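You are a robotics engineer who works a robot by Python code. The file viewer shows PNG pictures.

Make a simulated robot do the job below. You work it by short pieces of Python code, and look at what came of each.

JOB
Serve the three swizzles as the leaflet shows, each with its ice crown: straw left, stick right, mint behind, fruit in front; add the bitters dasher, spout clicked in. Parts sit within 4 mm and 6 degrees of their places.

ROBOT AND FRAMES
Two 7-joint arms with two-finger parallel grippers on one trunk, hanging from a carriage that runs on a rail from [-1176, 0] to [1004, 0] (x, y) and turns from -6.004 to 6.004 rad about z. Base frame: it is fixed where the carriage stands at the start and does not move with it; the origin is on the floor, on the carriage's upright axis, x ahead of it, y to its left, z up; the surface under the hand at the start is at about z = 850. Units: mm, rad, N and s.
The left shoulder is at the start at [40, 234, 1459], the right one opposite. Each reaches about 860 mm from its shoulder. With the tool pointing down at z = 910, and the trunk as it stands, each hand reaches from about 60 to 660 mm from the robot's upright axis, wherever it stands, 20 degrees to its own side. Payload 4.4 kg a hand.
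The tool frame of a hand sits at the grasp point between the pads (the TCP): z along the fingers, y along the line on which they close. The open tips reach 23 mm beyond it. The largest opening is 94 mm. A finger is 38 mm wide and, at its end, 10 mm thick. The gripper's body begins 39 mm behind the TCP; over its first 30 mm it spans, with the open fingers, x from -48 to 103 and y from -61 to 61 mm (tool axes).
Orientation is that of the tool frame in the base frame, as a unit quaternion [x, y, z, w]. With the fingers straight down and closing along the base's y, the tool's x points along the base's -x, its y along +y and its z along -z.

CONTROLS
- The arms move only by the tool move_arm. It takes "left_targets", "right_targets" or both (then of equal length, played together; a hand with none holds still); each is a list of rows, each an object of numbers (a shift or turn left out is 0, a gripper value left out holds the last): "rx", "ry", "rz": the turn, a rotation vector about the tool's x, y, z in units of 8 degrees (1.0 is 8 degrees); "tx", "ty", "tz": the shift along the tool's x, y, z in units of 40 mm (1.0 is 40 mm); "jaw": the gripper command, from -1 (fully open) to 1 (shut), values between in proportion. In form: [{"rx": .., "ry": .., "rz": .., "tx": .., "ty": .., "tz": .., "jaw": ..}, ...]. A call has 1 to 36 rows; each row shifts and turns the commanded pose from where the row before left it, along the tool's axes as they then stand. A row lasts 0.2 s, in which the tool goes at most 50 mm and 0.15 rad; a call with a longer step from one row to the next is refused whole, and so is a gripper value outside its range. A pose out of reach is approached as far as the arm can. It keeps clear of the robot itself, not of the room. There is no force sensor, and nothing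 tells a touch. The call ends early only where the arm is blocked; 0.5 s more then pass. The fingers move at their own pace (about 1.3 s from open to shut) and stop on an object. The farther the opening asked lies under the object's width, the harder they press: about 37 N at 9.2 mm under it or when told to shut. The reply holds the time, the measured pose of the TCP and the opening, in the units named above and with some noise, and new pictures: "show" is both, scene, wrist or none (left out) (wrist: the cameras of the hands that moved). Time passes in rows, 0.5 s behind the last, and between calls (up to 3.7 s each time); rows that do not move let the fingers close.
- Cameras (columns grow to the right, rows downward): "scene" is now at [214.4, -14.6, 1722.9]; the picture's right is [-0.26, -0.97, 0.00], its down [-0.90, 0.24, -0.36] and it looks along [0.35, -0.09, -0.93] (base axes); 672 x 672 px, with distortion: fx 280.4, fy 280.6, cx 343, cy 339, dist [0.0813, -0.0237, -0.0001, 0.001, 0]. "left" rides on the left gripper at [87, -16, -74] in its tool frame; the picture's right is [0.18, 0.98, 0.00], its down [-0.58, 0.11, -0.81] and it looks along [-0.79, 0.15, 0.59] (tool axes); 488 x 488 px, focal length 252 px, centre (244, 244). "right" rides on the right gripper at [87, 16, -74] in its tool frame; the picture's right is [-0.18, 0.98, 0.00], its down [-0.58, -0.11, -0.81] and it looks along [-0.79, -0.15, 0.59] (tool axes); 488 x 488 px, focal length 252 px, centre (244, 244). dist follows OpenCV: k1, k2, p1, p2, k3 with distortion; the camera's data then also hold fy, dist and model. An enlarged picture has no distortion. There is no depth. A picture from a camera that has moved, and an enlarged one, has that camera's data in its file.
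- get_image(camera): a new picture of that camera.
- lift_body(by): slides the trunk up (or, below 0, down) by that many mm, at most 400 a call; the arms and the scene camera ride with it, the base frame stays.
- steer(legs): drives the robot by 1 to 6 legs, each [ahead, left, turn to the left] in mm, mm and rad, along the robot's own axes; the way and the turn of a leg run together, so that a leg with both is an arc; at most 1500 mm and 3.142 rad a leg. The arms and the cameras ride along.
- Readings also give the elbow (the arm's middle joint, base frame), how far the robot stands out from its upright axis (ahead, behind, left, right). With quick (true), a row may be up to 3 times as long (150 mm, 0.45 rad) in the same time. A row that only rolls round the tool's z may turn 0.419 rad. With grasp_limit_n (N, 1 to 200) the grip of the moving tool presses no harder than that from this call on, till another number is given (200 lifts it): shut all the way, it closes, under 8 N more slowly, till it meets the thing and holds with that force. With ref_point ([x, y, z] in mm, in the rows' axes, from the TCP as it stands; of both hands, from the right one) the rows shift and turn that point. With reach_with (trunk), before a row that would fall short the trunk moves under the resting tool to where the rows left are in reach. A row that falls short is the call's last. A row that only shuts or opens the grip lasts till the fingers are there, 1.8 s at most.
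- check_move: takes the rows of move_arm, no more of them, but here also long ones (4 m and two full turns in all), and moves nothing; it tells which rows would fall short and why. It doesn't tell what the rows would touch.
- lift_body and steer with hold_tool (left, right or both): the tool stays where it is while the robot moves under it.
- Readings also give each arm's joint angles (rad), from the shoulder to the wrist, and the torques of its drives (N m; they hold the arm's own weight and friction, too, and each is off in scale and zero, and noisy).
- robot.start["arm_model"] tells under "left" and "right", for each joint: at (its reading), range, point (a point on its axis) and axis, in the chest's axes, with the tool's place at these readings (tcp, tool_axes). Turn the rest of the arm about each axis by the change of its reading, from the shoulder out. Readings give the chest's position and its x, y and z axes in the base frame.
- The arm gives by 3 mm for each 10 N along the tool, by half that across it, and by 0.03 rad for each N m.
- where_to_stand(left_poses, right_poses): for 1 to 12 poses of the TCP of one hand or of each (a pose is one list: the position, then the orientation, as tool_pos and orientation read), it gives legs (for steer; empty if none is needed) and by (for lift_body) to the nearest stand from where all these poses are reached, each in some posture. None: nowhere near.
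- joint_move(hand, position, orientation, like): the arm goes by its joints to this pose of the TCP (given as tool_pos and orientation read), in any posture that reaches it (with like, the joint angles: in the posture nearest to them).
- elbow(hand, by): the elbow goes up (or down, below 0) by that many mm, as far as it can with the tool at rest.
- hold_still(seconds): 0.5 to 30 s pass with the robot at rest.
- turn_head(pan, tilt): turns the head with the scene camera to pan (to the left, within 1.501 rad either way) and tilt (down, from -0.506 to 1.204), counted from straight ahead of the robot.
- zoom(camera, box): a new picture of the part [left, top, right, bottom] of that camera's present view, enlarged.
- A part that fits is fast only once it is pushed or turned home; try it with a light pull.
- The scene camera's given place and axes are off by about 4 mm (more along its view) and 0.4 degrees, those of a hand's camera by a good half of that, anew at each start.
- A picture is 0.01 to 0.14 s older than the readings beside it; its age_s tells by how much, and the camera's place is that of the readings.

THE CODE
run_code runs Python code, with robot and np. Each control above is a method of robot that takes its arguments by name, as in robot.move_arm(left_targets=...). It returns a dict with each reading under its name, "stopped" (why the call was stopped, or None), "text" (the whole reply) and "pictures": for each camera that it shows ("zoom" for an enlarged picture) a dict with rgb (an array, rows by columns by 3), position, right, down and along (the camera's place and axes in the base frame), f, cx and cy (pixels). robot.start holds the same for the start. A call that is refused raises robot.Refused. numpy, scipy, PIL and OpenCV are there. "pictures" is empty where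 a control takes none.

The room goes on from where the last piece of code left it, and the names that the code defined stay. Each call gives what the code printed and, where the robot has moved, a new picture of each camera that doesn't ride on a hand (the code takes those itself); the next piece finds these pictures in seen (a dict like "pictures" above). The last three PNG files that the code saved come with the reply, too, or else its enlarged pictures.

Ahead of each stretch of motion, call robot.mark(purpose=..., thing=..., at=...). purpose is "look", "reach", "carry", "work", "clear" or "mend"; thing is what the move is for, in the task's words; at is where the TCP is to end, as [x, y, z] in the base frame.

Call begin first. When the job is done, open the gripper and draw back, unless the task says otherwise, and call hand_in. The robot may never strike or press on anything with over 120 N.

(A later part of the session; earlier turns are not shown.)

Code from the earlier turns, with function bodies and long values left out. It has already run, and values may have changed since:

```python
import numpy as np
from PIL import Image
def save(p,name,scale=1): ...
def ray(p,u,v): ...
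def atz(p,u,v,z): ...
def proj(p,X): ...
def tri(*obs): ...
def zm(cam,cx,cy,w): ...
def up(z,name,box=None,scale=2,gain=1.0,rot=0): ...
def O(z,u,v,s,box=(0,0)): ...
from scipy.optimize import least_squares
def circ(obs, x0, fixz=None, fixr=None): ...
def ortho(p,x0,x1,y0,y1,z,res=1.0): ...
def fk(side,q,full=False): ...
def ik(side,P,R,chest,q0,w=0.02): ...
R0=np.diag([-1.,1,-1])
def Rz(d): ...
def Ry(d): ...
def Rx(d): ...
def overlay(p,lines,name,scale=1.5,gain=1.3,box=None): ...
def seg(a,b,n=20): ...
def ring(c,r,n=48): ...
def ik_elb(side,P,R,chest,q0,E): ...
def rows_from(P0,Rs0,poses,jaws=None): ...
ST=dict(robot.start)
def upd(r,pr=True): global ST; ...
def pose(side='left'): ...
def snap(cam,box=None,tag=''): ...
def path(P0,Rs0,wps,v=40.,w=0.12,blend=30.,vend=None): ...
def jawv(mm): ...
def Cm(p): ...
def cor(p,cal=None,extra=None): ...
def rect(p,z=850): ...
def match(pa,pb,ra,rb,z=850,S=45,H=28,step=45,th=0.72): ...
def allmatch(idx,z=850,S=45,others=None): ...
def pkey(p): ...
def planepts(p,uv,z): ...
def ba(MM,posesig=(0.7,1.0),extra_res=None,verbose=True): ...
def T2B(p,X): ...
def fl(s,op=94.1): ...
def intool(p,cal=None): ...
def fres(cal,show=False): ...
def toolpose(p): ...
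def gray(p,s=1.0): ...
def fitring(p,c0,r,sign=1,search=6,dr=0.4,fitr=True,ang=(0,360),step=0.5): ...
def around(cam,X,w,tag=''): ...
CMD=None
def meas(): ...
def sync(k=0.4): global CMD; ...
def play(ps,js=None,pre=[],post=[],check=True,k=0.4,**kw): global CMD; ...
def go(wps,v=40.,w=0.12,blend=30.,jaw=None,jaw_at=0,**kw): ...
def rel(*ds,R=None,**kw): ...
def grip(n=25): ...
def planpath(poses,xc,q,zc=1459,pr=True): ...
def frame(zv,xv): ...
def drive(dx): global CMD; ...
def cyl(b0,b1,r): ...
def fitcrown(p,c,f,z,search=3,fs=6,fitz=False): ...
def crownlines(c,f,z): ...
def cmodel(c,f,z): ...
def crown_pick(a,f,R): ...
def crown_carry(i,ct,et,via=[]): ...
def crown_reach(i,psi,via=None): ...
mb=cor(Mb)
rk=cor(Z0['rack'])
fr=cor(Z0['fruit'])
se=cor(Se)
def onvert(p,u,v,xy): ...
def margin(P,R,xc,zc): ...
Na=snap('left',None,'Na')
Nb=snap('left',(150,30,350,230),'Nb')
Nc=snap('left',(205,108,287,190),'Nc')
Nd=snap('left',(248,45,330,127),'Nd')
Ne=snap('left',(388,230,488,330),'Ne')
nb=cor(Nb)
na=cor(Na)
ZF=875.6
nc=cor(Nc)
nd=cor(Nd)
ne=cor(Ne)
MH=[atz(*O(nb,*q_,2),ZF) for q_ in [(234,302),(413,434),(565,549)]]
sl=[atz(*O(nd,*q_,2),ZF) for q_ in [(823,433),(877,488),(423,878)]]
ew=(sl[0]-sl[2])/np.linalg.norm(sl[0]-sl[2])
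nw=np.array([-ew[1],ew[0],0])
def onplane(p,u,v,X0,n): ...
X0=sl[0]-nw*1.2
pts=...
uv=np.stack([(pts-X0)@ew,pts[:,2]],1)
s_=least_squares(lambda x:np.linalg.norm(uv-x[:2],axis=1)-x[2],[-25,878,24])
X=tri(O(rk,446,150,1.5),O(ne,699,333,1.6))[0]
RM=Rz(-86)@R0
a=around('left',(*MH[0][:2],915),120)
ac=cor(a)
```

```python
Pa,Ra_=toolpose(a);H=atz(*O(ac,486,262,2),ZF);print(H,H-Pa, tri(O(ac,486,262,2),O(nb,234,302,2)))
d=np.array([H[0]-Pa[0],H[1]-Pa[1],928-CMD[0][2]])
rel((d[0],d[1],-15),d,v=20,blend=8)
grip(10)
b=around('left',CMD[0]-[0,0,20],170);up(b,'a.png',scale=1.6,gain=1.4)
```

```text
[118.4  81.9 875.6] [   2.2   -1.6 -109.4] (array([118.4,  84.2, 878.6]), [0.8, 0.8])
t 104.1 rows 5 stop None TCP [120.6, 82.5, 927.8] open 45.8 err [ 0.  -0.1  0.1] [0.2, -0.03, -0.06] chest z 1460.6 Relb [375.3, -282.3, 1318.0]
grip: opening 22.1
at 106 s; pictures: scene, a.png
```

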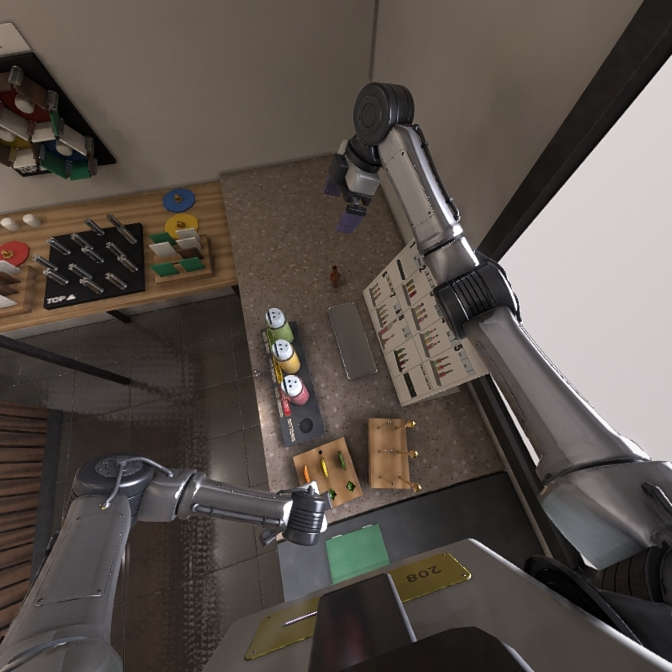

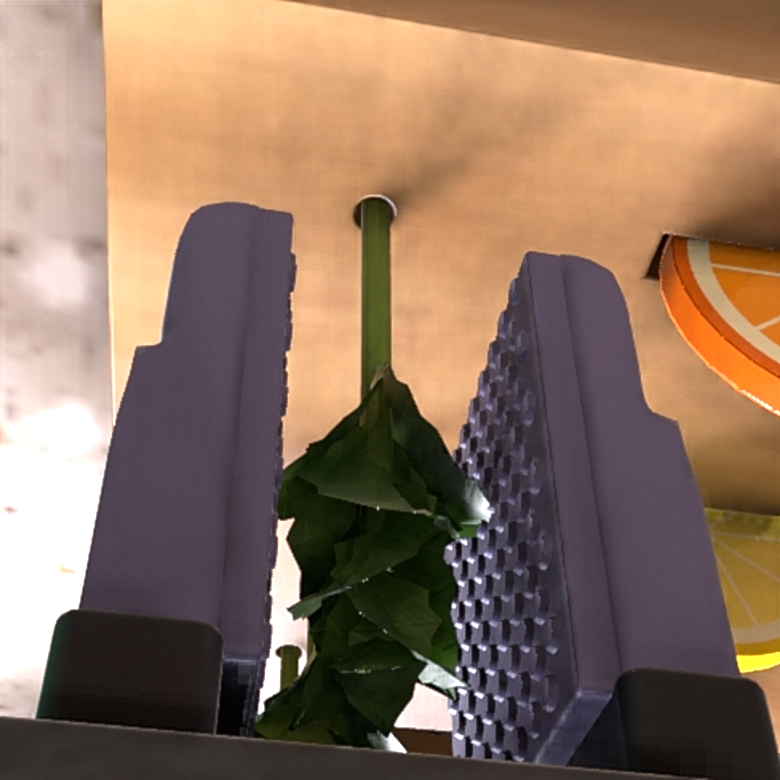

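```python
CRN=[(np.array([595.1,75.1]),92.3),(np.array([497.0,73.9]),91.5),(np.array([393.9,68.8]),92.0)];ZK=1035.3
def hole(i,k): return cmodel(*CRN[i],ZK)[k]
P,R=CMD;Hm=hole(0,'mint')
robot.mark(purpose='carry',thing='mint',at=[*Hm[:2],1085])
go([(P+[0,0,70],R),((260,70,1140),R),((*Hm[:2],1150),R),((*Hm[:2],1120),R)],v=40,blend=35)
def views(X,wl=90,wr=82,ws=60):
    return around('left',X,wl,'vl'),around('right',X,wr,'vr'),around('scene',X,ws,'vs')
vl,vr,vs=views(Hm+[0,0,15],110)
up(vl,'a.png',scale=2);up(vr,'b.png',scale=2,gain=1.3);up(vs,'c.png',scale=1.4,gain=1.2)
```

```text
t 110.2 rows 18 stop None TCP [595.0, 62.5, 1120.2] open 22.1 err [-0.7  1.4 -0.4] [0.03, 0.03, 0.05] chest z 1460.4 Relb [375.3, -282.3, 1318.0]
at 110 s; pictures: scene, a.png, b.png, c.png
```

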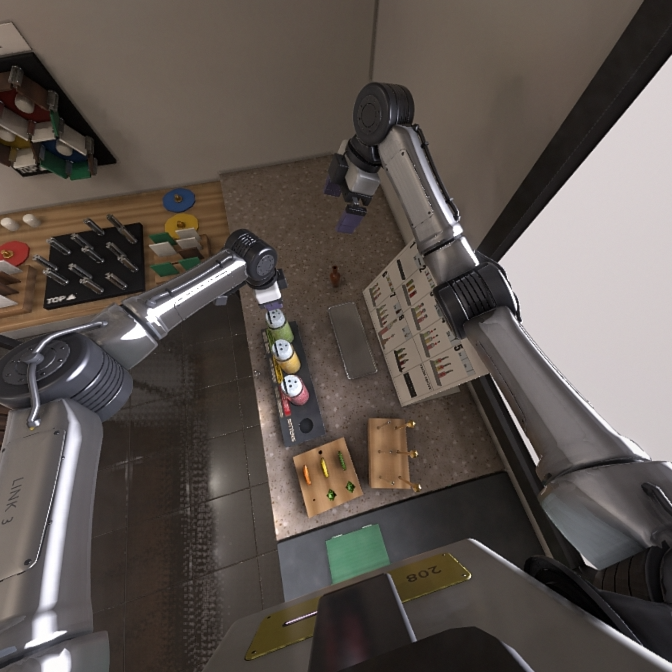

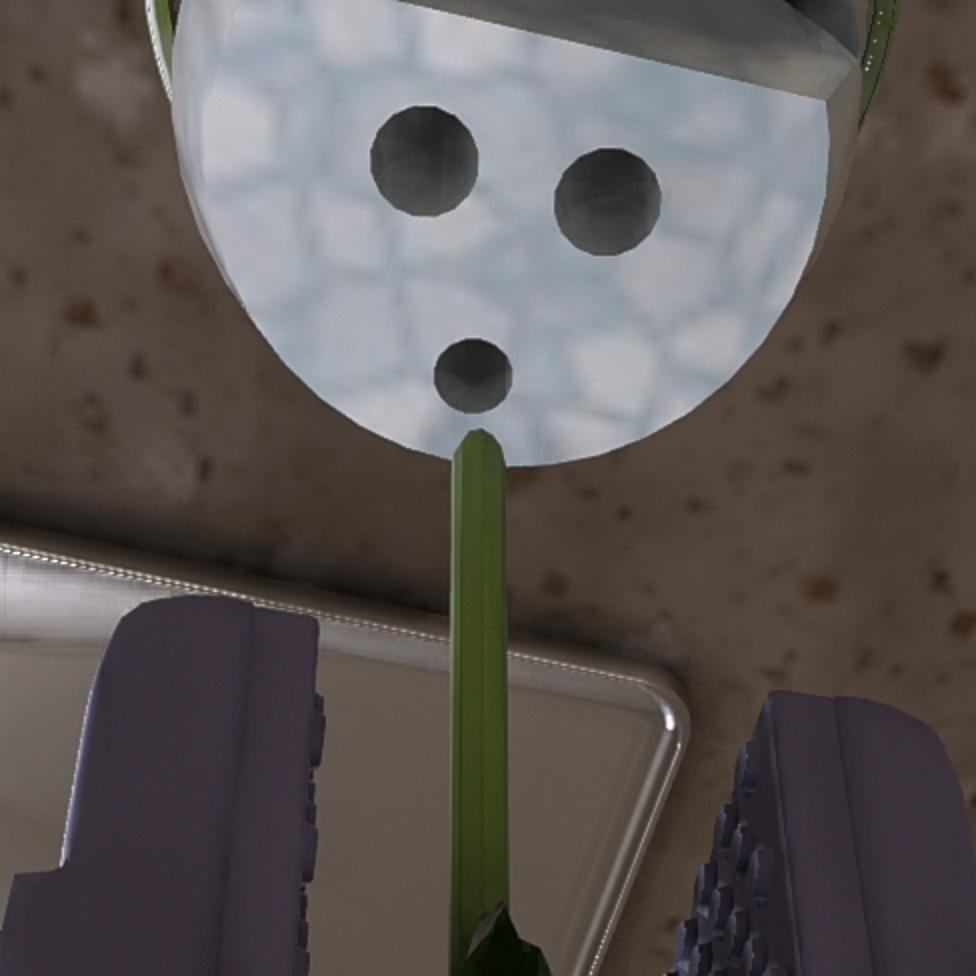

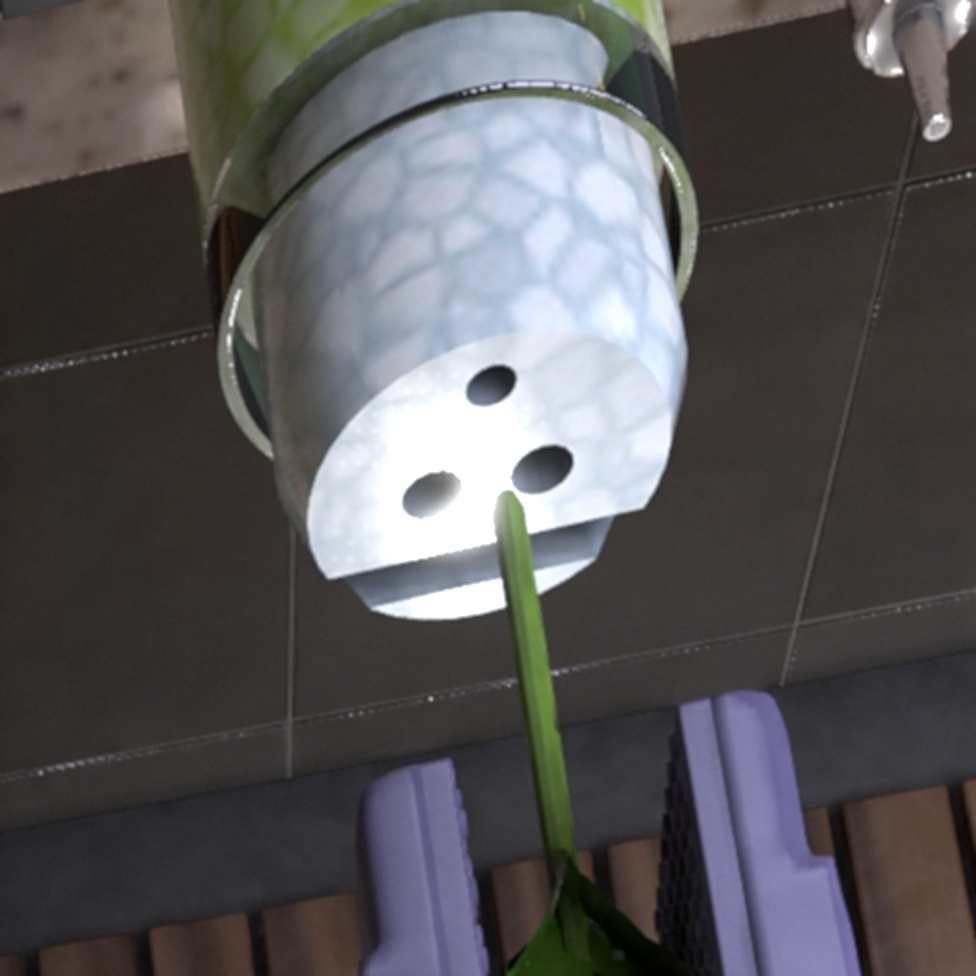

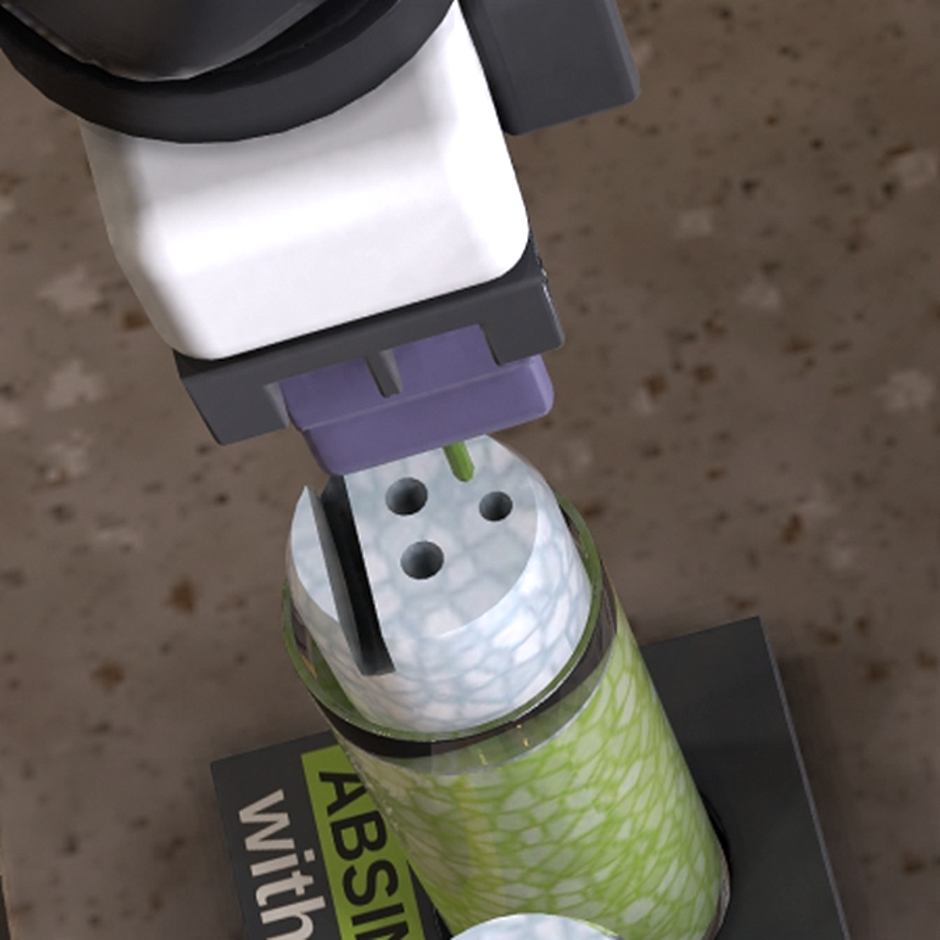

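```python
def anchor(p,X,u=None,v=None,r=None):
    """calibrated camera, shifted so that it sees the hole X where the picture shows it"""
    q=cor(p)
    if u is None:
        c,rr,s=fitring(q,X,r,search=3,dr=.25,fitr=False,step=.4);u,v=proj(q,c)[0]
        if s<0.5: print('weak hole fit',p['cam'],s)
    o,d=ray(q,u,v);M=np.eye(3)-np.outer(d,d);q['position']=q['position']+M@(np.array(X)-o);return q
def px(u,v,s): return (u+.5)/s-.5,(v+.5)/s-.5
al_,ar_,as_=anchor(vl,Hm,*px(473.5,375.5,2)),anchor(vr,Hm,*px(491,385,2)),anchor(vs,Hm,*px(495.5,506,1.4))
tip,res=tri(O(al_,478,436,2),O(ar_,508,495,2),O(as_,466,477,1.4));print(tip-Hm,res)
Pa,Ra_=toolpose(vl);Pa=Pa+al_['position']-cor(vl)['position'];print('tip in tool',Ra_.T@(tip-Pa))
def linedir(*obs):
    ns=[]
    for p,a_,b_ in obs:
        n=np.cross(ray(p,*a_)[1],ray(p,*b_)[1]);ns.append(n/np.linalg.norm(n))
    d=np.linalg.svd(np.array(ns))[2][-1];return d*np.sign(d[2])
print(linedir((al_,px(478,470,2),px(480,890,2)),(ar_,px(511,520,2),px(559,850,2)),(as_,px(465,470,1.4),px(455,445,1.4))))
```

```text
[-0.4  2.7 12.7] [0.1, 0.1, 0.2]
tip in tool [ 1.3 -0.5 70.9]
[ 0. -0.  1.]
at 110 s; pictures: none, as the robot has not moved
```

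```python
d=Hm-tip
rel((d[0],d[1],-5),(d[0],d[1],d[2]+3),v=5,blend=2)
vl,vr,vs=views(Hm+[0,0,5],82,82,60)
def trip(vs_,name,X,w=110,lines=None,sc=4):
    ims=[]
    for p in vs_:
        q=p if 'anch' in p else cor(p);u,v=proj(q,X)[0];n=p['rgb'].shape[0]
        x0=int(np.clip(round(u-w/2),0,n-w));y0=int(np.clip(round(v-w/2),0,n-w));q=dict(q);q['rgb']=p['rgb'][y0:y0+w,x0:x0+w];q['cx']=p['cx']-x0;q['cy']=p['cy']-y0
        ims.append((q,overlay(q,lines or [],None,scale=sc,gain=1.15)))
    Image.fromarray(np.hstack([i for q,i in ims])).save(name);W=w*sc
    def ob(u,v):
        k=int(u//W);return O(ims[k][0],u-k*W,v,sc)
    return ob
def anchors(V,H,r):
    out=[anchor(p,H,r=r) for p in V]
    for p in out:p['anch']=1
    return out
A=anchors((vl,vr,vs),Hm,2.92);ob=trip(A,'a.png',Hm,lines=[ring(Hm,2.92),seg(Hm,Hm+[0,0,20])])
```

```text
t 111.5 rows 5 stop None TCP [597.1, 59.1, 1110.3] open 22.1 err [0.6 0.4 0.2] [0.03, -0.06, -0.03] chest z 1460.4 Relb [375.3, -282.3, 1318.0]
at 112 s; pictures: scene, a.png
```

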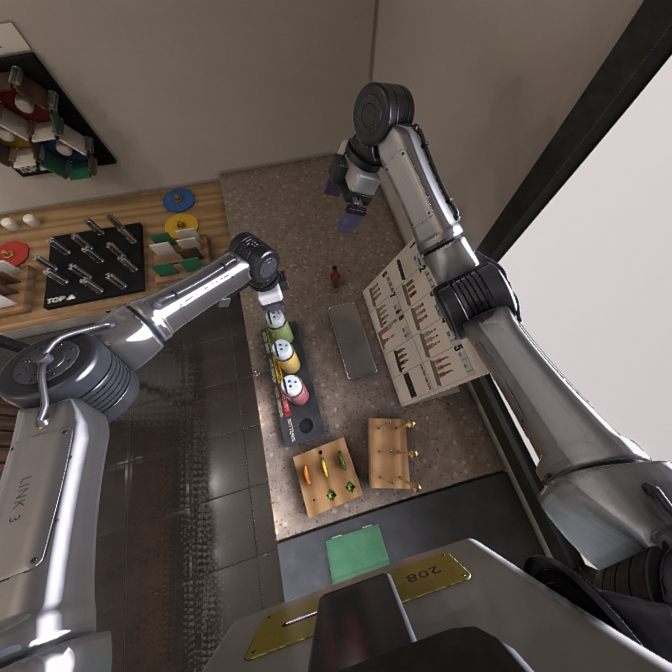

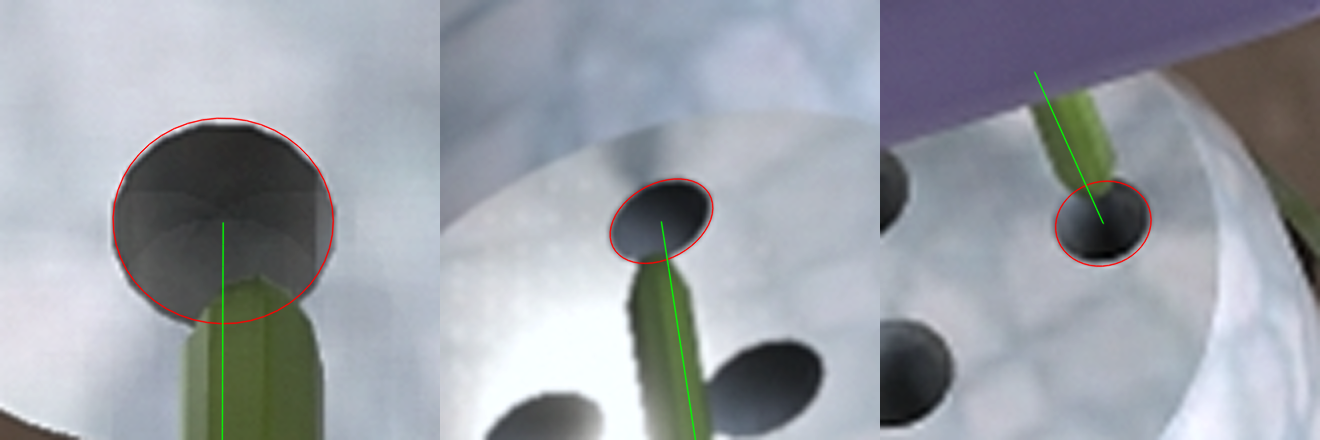

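```python
tip,res=tri(ob(254,298),ob(655,262),ob(1097,190));print(tip-Hm,res);d=Hm-tip
w0=around('left',CMD[0]-[0,0,25],170);z0=CMD[0][2]+d[2];print('TCP z with tip at the top',z0)
rel((d[0],d[1],d[2]+0.5),(d[0],d[1],d[2]-25),v=6,blend=1)
w1=around('left',CMD[0]-[0,0,25],170);r1=around('right',Hm+[0,0,30],100)
Image.fromarray(np.hstack([w0['rgb'],w1['rgb'],r1['rgb']])).save('a.png')
```

```text
[ 0.8 -0.3  2.9] [0.1, 0.1, 0.1]
TCP z with tip at the top 1107.3631448225226
t 113.1 rows 7 stop None TCP [595.6, 59.2, 1083.0] open 22.1 err [-0.1  0.8  0.7] [-0.04, 0.01, -0.01] chest z 1460.4 Relb [375.3, -282.3, 1318.0]
at 113 s; pictures: scene, a.png
```

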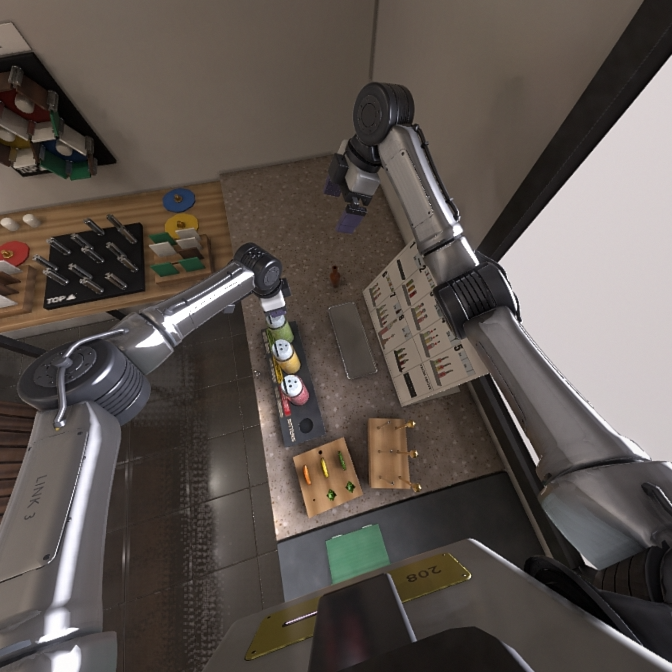

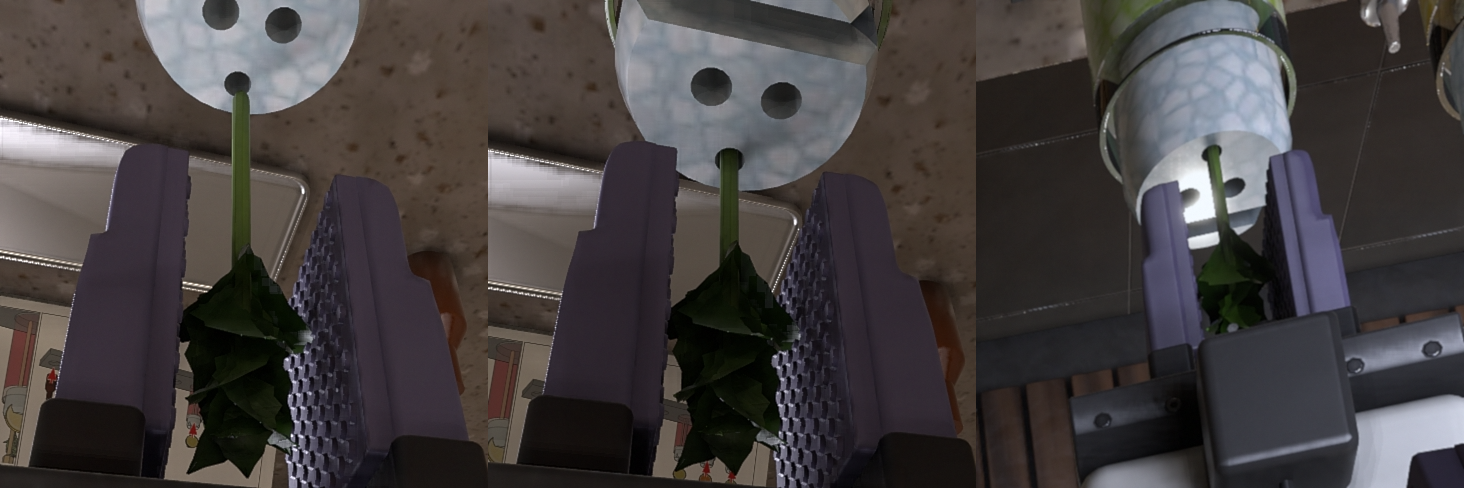

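```python
robot.mark(purpose='clear',thing='mint',at=(CMD[0]+[0,0,60]).tolist())
upd(robot.move_arm(left_targets=[{'jaw':jawv(46)}]),False)
r2=around('right',Hm+[0,0,30],100);w2=around('left',CMD[0]-[0,0,25],170)
Image.fromarray(np.hstack([r1['rgb'],r2['rgb'],w2['rgb']])).resize((1464*4//3,488*4//3),Image.BICUBIC).save('a.png')
```

```text
at 114 s; pictures: scene, a.png
```

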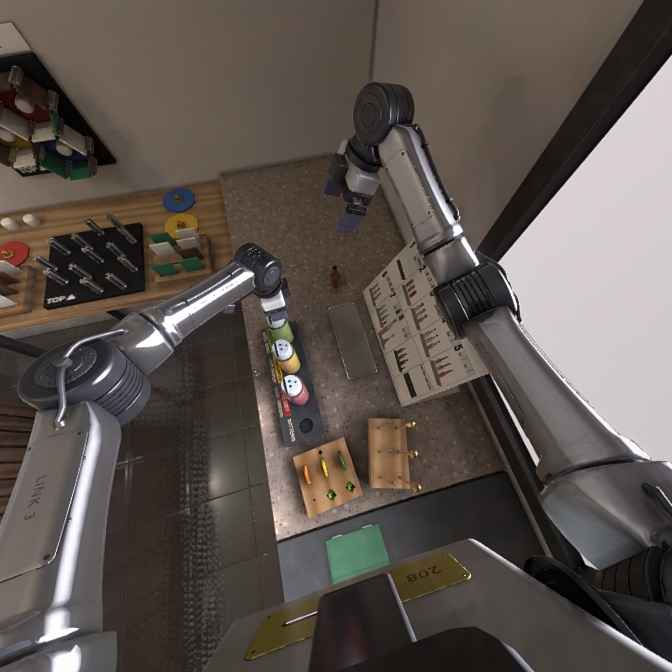

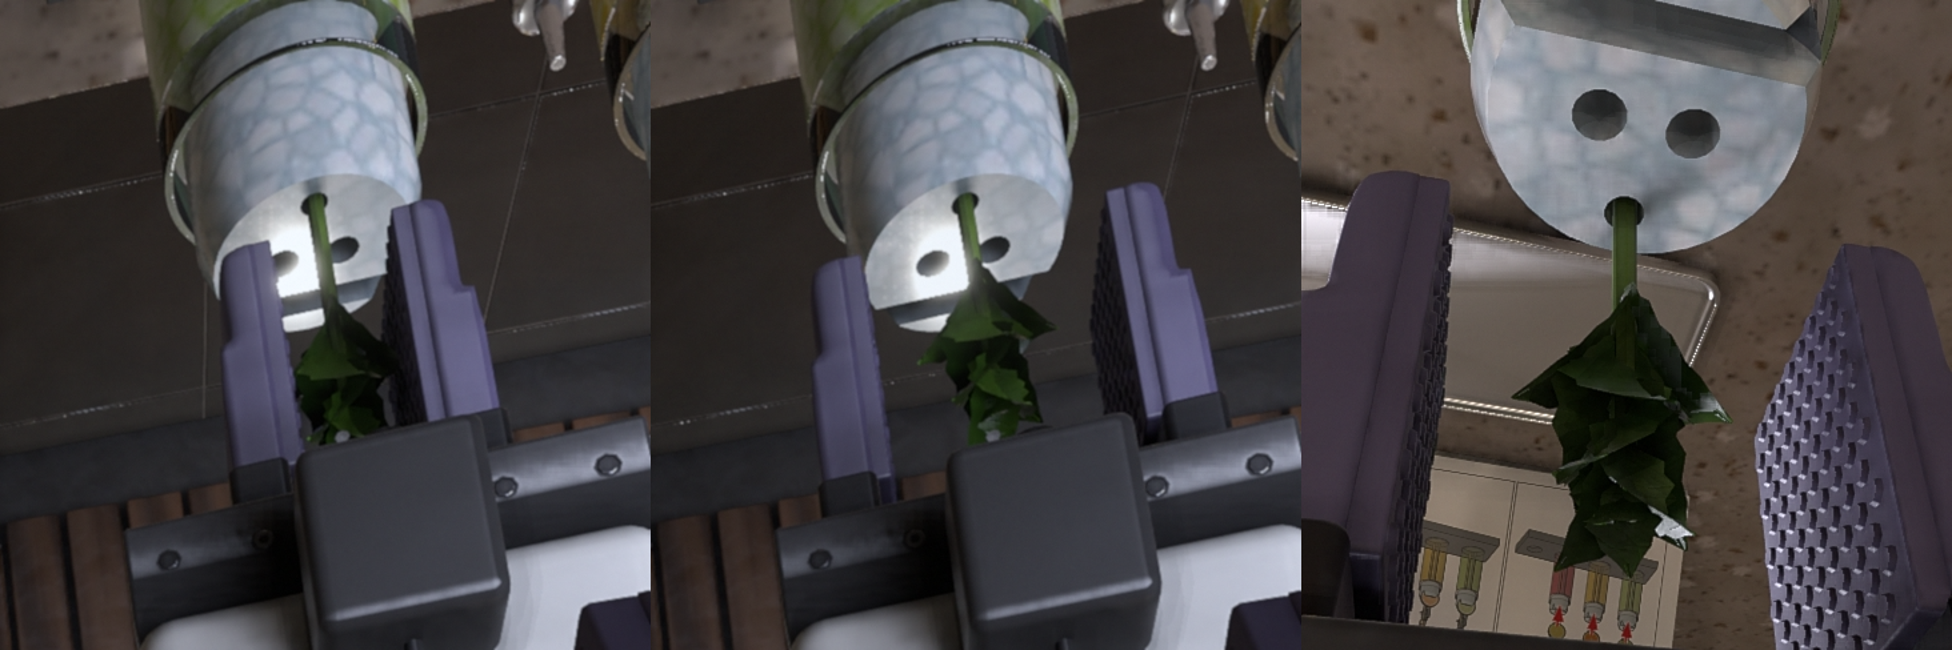

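```python
rr1=anchor(r1,Hm,*px(315,204,4/3));rr2=anchor(r2,Hm,*px(315,204,4/3))
print('head low before/after',onvert(*O(rr1,331,305,4/3),Hm[:2]),onvert(*O(rr2,977-651,258,4/3),Hm[:2]))
def mint_reach(i):
    P,R=CMD;H=MH[i]+[0.7,-1,0]
    robot.mark(purpose='reach',thing='mint',at=[*H[:2],928])
    go([((P[0],P[1],1150),R),((270,50,1140),RM),((*H[:2],1040),RM),((*H[:2],985),RM)],v=42,blend=35)
    a=around('left',(*H[:2],915),120);ac=cor(a);print(toolpose(a)[0],CMD[0],ST['left_elbow'])
    overlay(ac,[ring(H,2.8),seg(H,H+[0,0,70])],'a.png',scale=1.5,gain=1.2);return a,ac
a,ac=mint_reach(1)
m1=around('right',Hm+[0,0,30],90);m2=around('scene',Hm+[0,0,30],50);up(m1,'b.png',scale=1.6,gain=1.5);up(m2,'c.png',scale=1.2,gain=1.3)
```

```text
head low before/after [ 595.6   60.6 1060.4] [ 595.2   60.5 1049. ]
t 117.9 rows 17 stop None TCP [121.4, 31.6, 984.2] open 46.3 err [-1.3 -2.1 -0.5] [-0.22, 0.05, 0.0] chest z 1460.4 Relb [375.3, -282.3, 1318.0]
[121.9  31.2 984.7] [122.4  32.6 984.8] [289.9, 309.5, 1195.9]
at 118 s; pictures: scene, a.png, b.png, c.png
```

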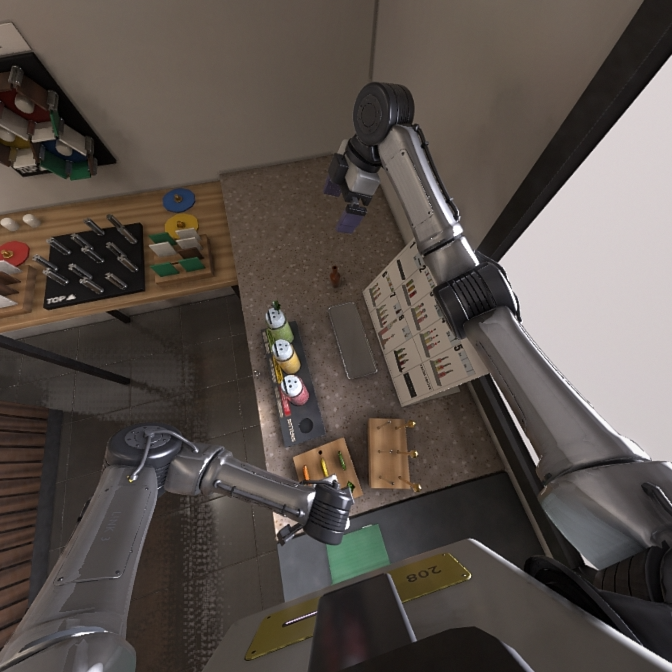

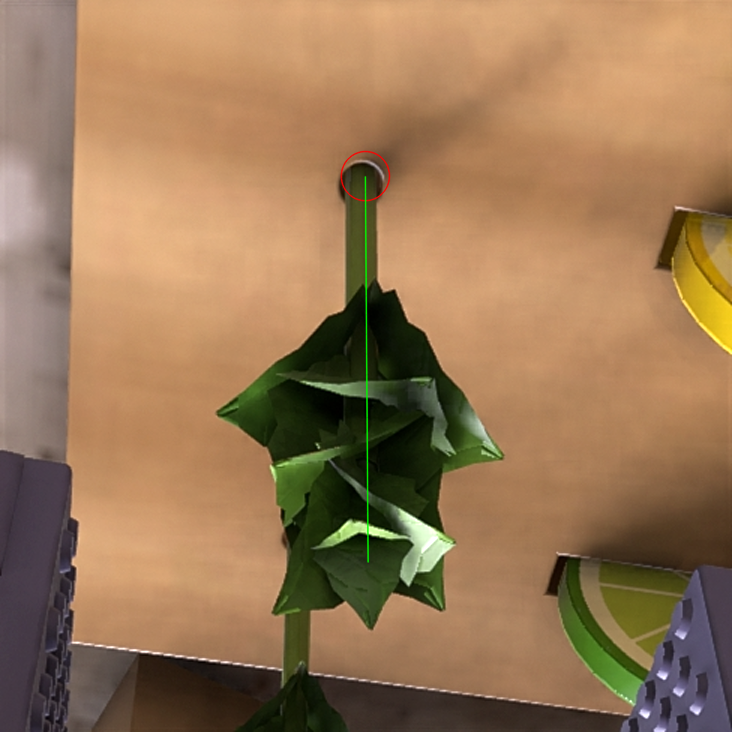

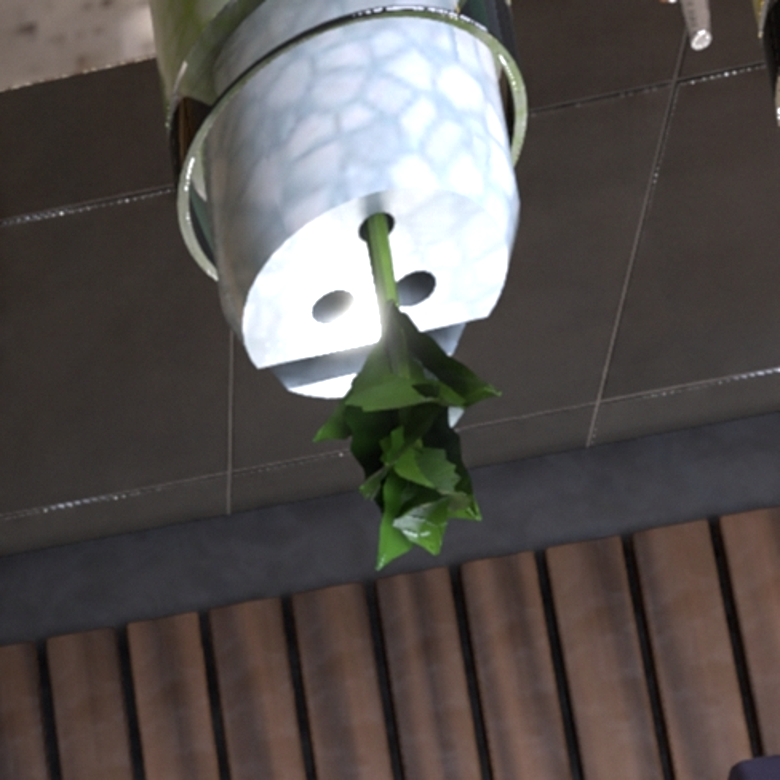

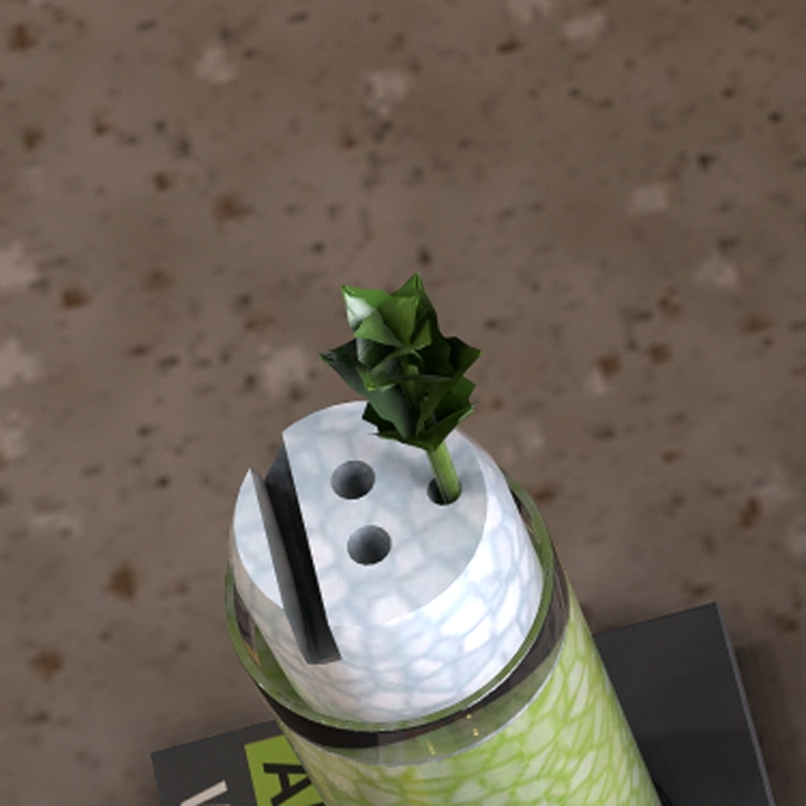

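```python
def mint_take(a,uv,i):
    ac=cor(a);Pa,Ra_=toolpose(a);H=atz(*O(ac,*uv,1.5),ZF+1);d=np.array([H[0]-Pa[0],H[1]-Pa[1],928-CMD[0][2]]);print(d)
    rel((d[0],d[1],-15),d,v=20,blend=8);grip(10)
    P,R=CMD;Hm=hole(i,'mint');Pt=Hm+[0,0,6]-R@np.array([.7,-.3,71.5])
    robot.mark(purpose='carry',thing='mint',at=(Pt-[0,0,41]).tolist())
    go([(P+[0,0,70],R),((250,Pt[1],1135),RM),((*Pt[:2],1145),RM),(Pt,RM)],v=40,blend=35)
    A=anchors(views(Hm+[0,0,5],82,82,60),Hm,2.92)
    return Hm,A,trip(A,'a.png',Hm+[0,0,3],w=150,sc=3,lines=[ring(Hm,2.92),seg(Hm,Hm+[0,0,20])])
Hm,A,ob=mint_take(a,(362,183),1)
```

```text
[  0.8   1.9 -56.8]
t 119.5 rows 5 stop None TCP [123.7, 35.0, 929.6] open 46.3 err [-0.4  0.   0.7] [-0.18, 0.1, -0.07] chest z 1460.4 Relb [375.3, -282.3, 1318.0]
grip: opening 22.3
t 125.2 rows 16 stop None TCP [497.9, 59.0, 1114.1] open 21.7 err [0.1 0.4 1.2] [0.21, 0.1, 0.03] chest z 1459.7 Relb [376.9, -282.4, 1316.6]
at 125 s; pictures: scene, a.png
```

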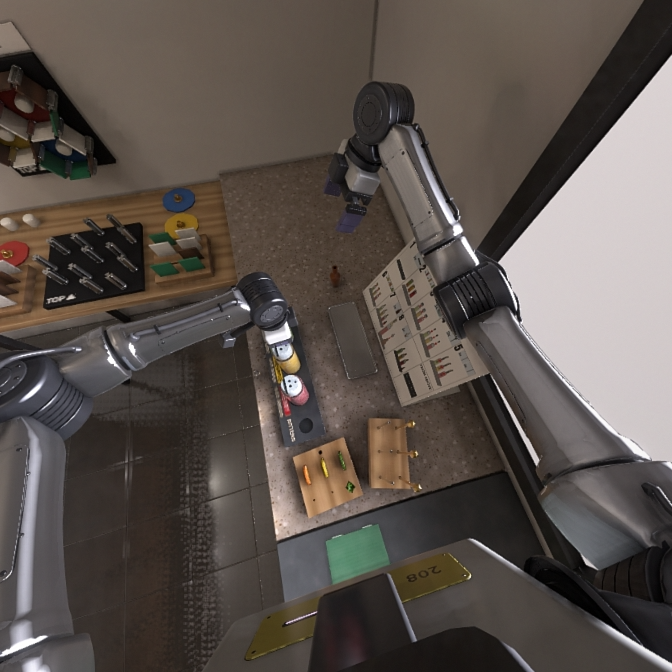

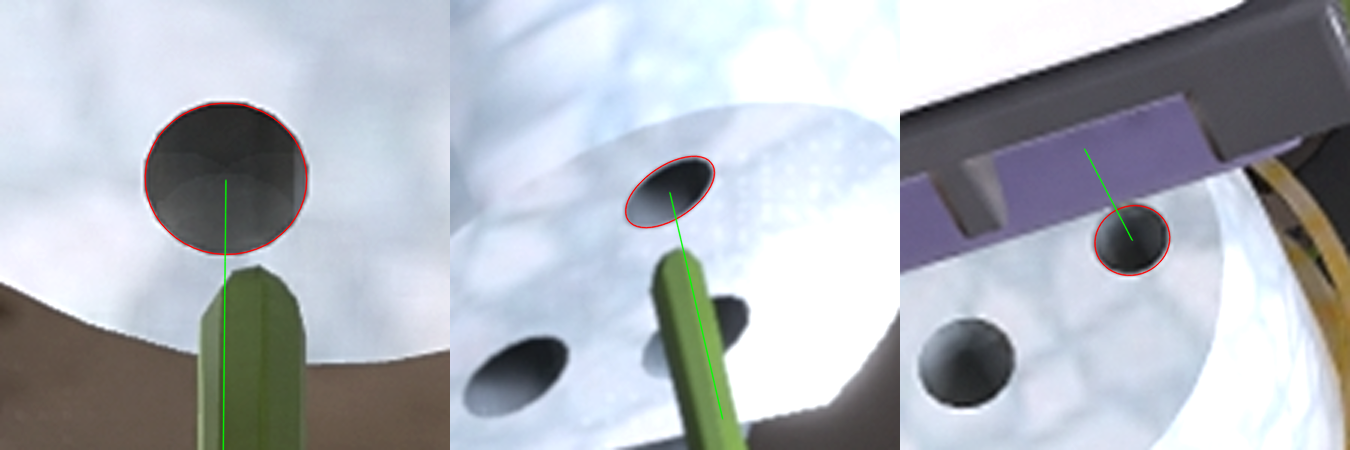

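```python
def mint_set(tip,Hm):
    d=Hm-tip;print('tip',-d)
    rel((d[0],d[1],d[2]+1.5),(d[0],d[1],d[2]-35),v=7,blend=1)
    r1=around('right',Hm+[0,0,30],100)
    robot.mark(purpose='clear',thing='mint',at=(CMD[0]+[0,0,70]).tolist())
    upd(robot.move_arm(left_targets=[{'jaw':jawv(46)}]),False)
    r2=around('right',Hm+[0,0,30],100);w2=around('left',CMD[0]-[0,0,25],170)
    Image.fromarray(np.hstack([r1['rgb'],r2['rgb'],w2['rgb']])).save('b.png')
tip,res=tri(ob(254,280),ob(677,254));print(res)
mint_set(tip,Hm)
a,ac=mint_reach(2)
```

```text
[0.3, 0.3]
tip [ 0.9 -0.3  5.7]
t 127.2 rows 8 stop None TCP [497.2, 58.6, 1075.5] open 21.7 err [ 0.2 -0.5  3.2] [0.07, 0.1, -0.08] chest z 1459.8 Relb [376.9, -282.4, 1316.6]
t 131.7 rows 15 stop None TCP [127.9, -17.3, 983.6] open 46.1 err [ 1.  -0.2 -1.4] [0.19, 0.14, 0.01] chest z 1460.7 Relb [376.1, -281.3, 1319.2]
[127.9 -17.  983.5] [127.3 -17.  984.4] [299.8, 256.2, 1197.6]
at 132 s; pictures: scene, b.png, a.png
```

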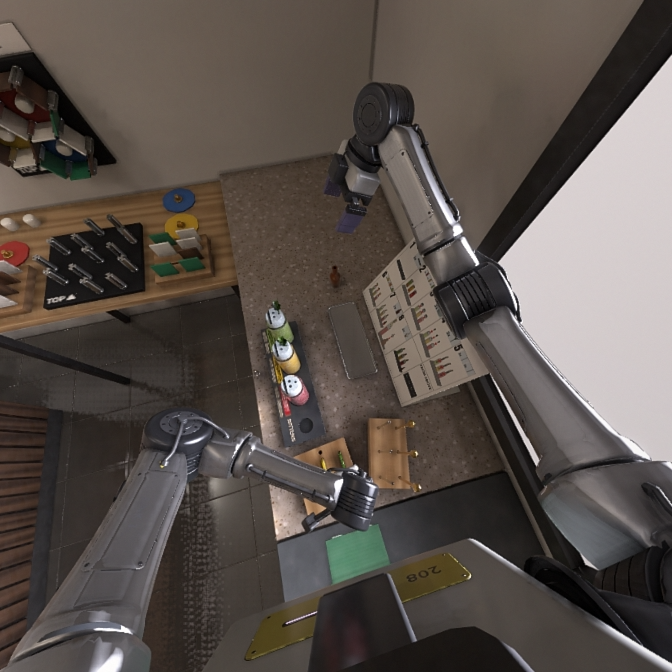

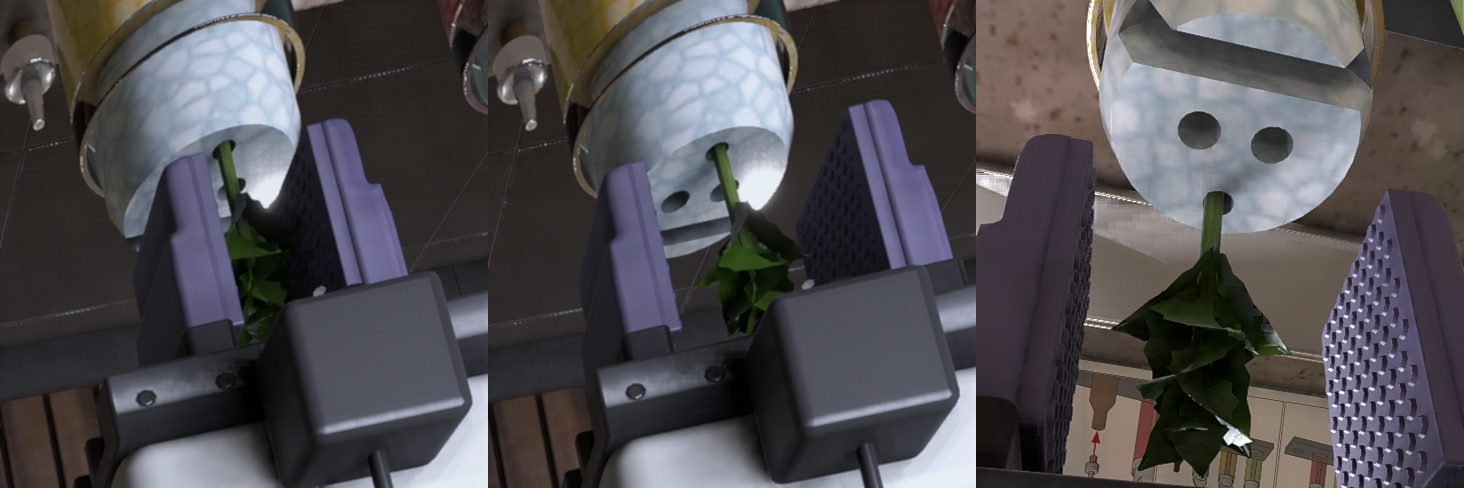

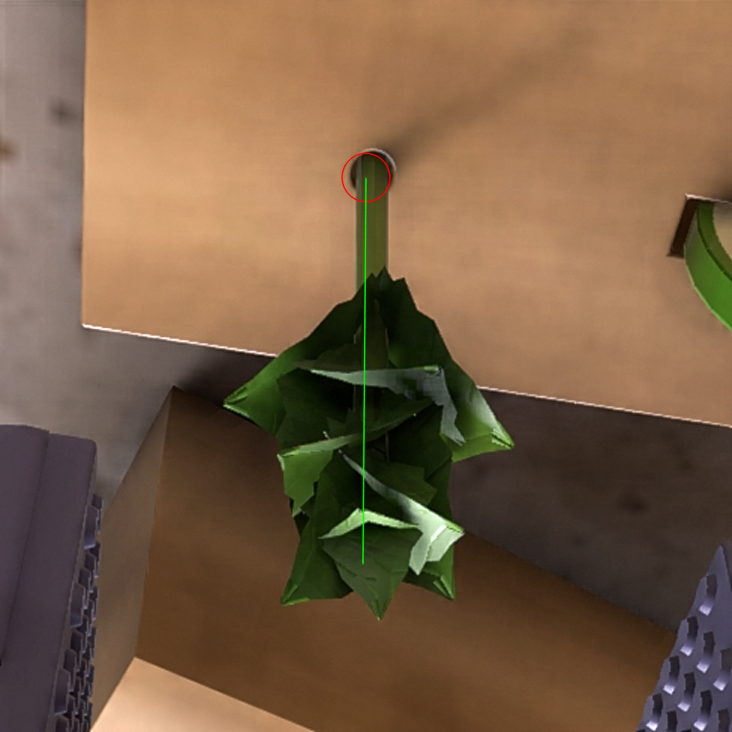

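```python
Sx=cor(dict(seen['scene'],cam='scene'))
ext=[atz(Sx,*q_,1146) for q_ in [(377,492),(374,480),(372,520),(366,530)]];print(ext)
assert min(e_[1] for e_ in ext)>-85
Hm,A,ob=mint_take(a,(374,172),2)
```

```text
[array([ 129.7,  -59.7, 1146. ]), array([ 149.1,  -60.3, 1146. ]), array([  92.2,  -38.1, 1146. ]), array([  81.4,  -23.7, 1146. ])]
[ -0.3   1.4 -56.4]
t 133.0 rows 5 stop None TCP [127.1, -15.3, 927.1] open 46.1 err [-0.2 -0.5 -1.2] [0.11, 0.08, -0.09] chest z 1460.3 Relb [375.5, -285.8, 1319.1]
grip: opening 21.8
t 138.5 rows 13 stop None TCP [395.5, 54.1, 1113.1] open 21.8 err [0.  1.  0.4] [-0.09, -0.02, 0.05] chest z 1460.3 Relb [374.7, -282.7, 1318.8]
weak hole fit scene -0.0
at 138 s; pictures: scene, a.png
```

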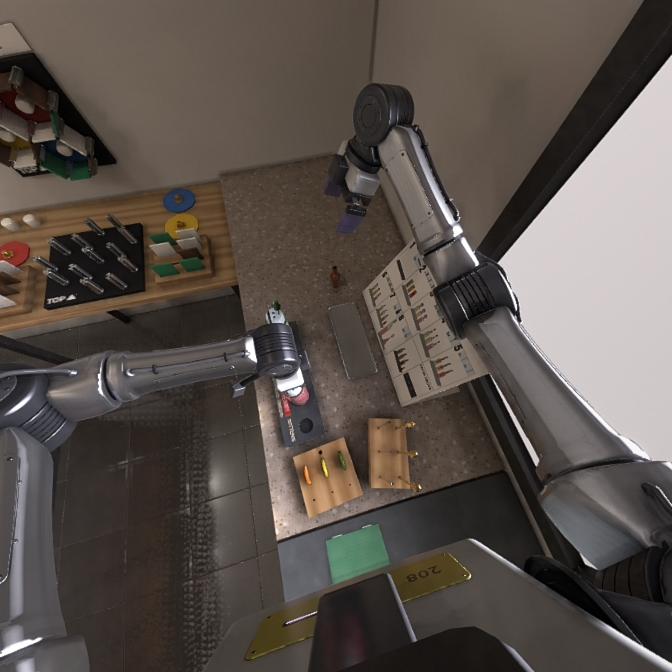

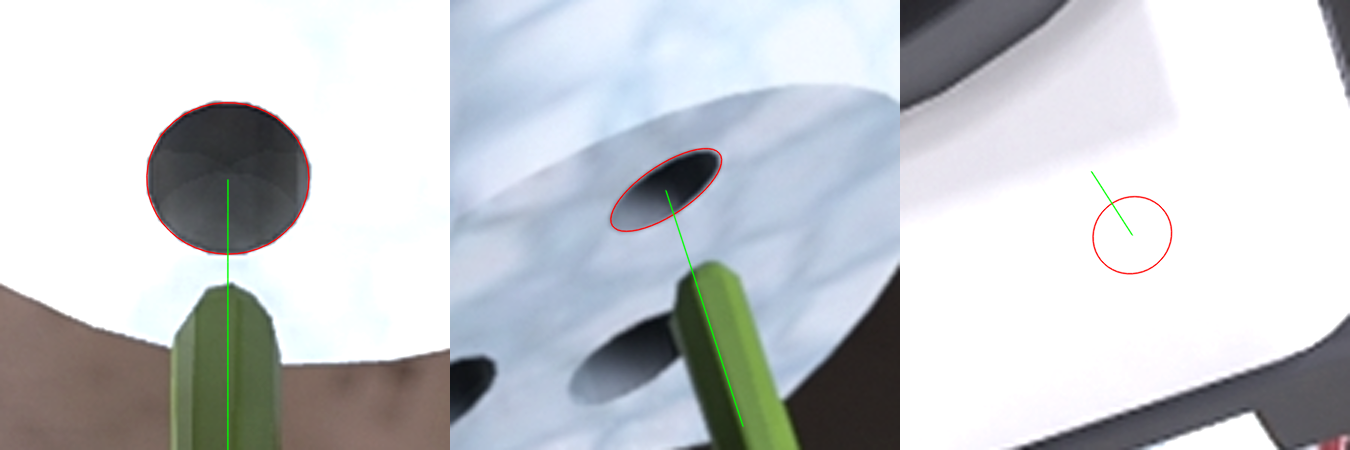

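```python
tip,res=tri(ob(226,298),ob(705,268));print(res);d=Hm-tip;print(-d)
rel((d[0],d[1],d[2]+1.5),(d[0],d[1],d[2]-34),v=7,blend=1)
robot.mark(purpose='clear',thing='mint',at=(CMD[0]+[0,0,120]).tolist())
upd(robot.move_arm(left_targets=[{'jaw':jawv(46)}]),False)
upd(robot.lift_body(by=120));CMD=(meas()[0],CMD[1])
V=[around('right',(496,70,1060),200),around('scene',(496,70,1050),112)]
up(V[0],'a.png',scale=2,gain=1.3);up(V[1],'b.png',scale=1.4,gain=1.2)
```

```text
[0.3, 0.3]
[-0.2 -0.3  7.3]
t 140.3 rows 8 stop None TCP [395.5, 54.7, 1073.7] open 21.8 err [0.4 0.6 2.3] [-0.07, 0.01, 0.06] chest z 1460.4 Relb [374.7, -282.7, 1318.8]
t 143.4 stopped None | L [395.1, 55.2, 1191.4] [0.682, 0.731, -0.001, 0.001] open 46.1 | chest [-9.6, 0.5, 1579.9] | Relb [376.0, -282.8, 1437.0] Lelb [357.0, 364.5, 1453.3]
at 143 s; pictures: scene, a.png, b.png
```

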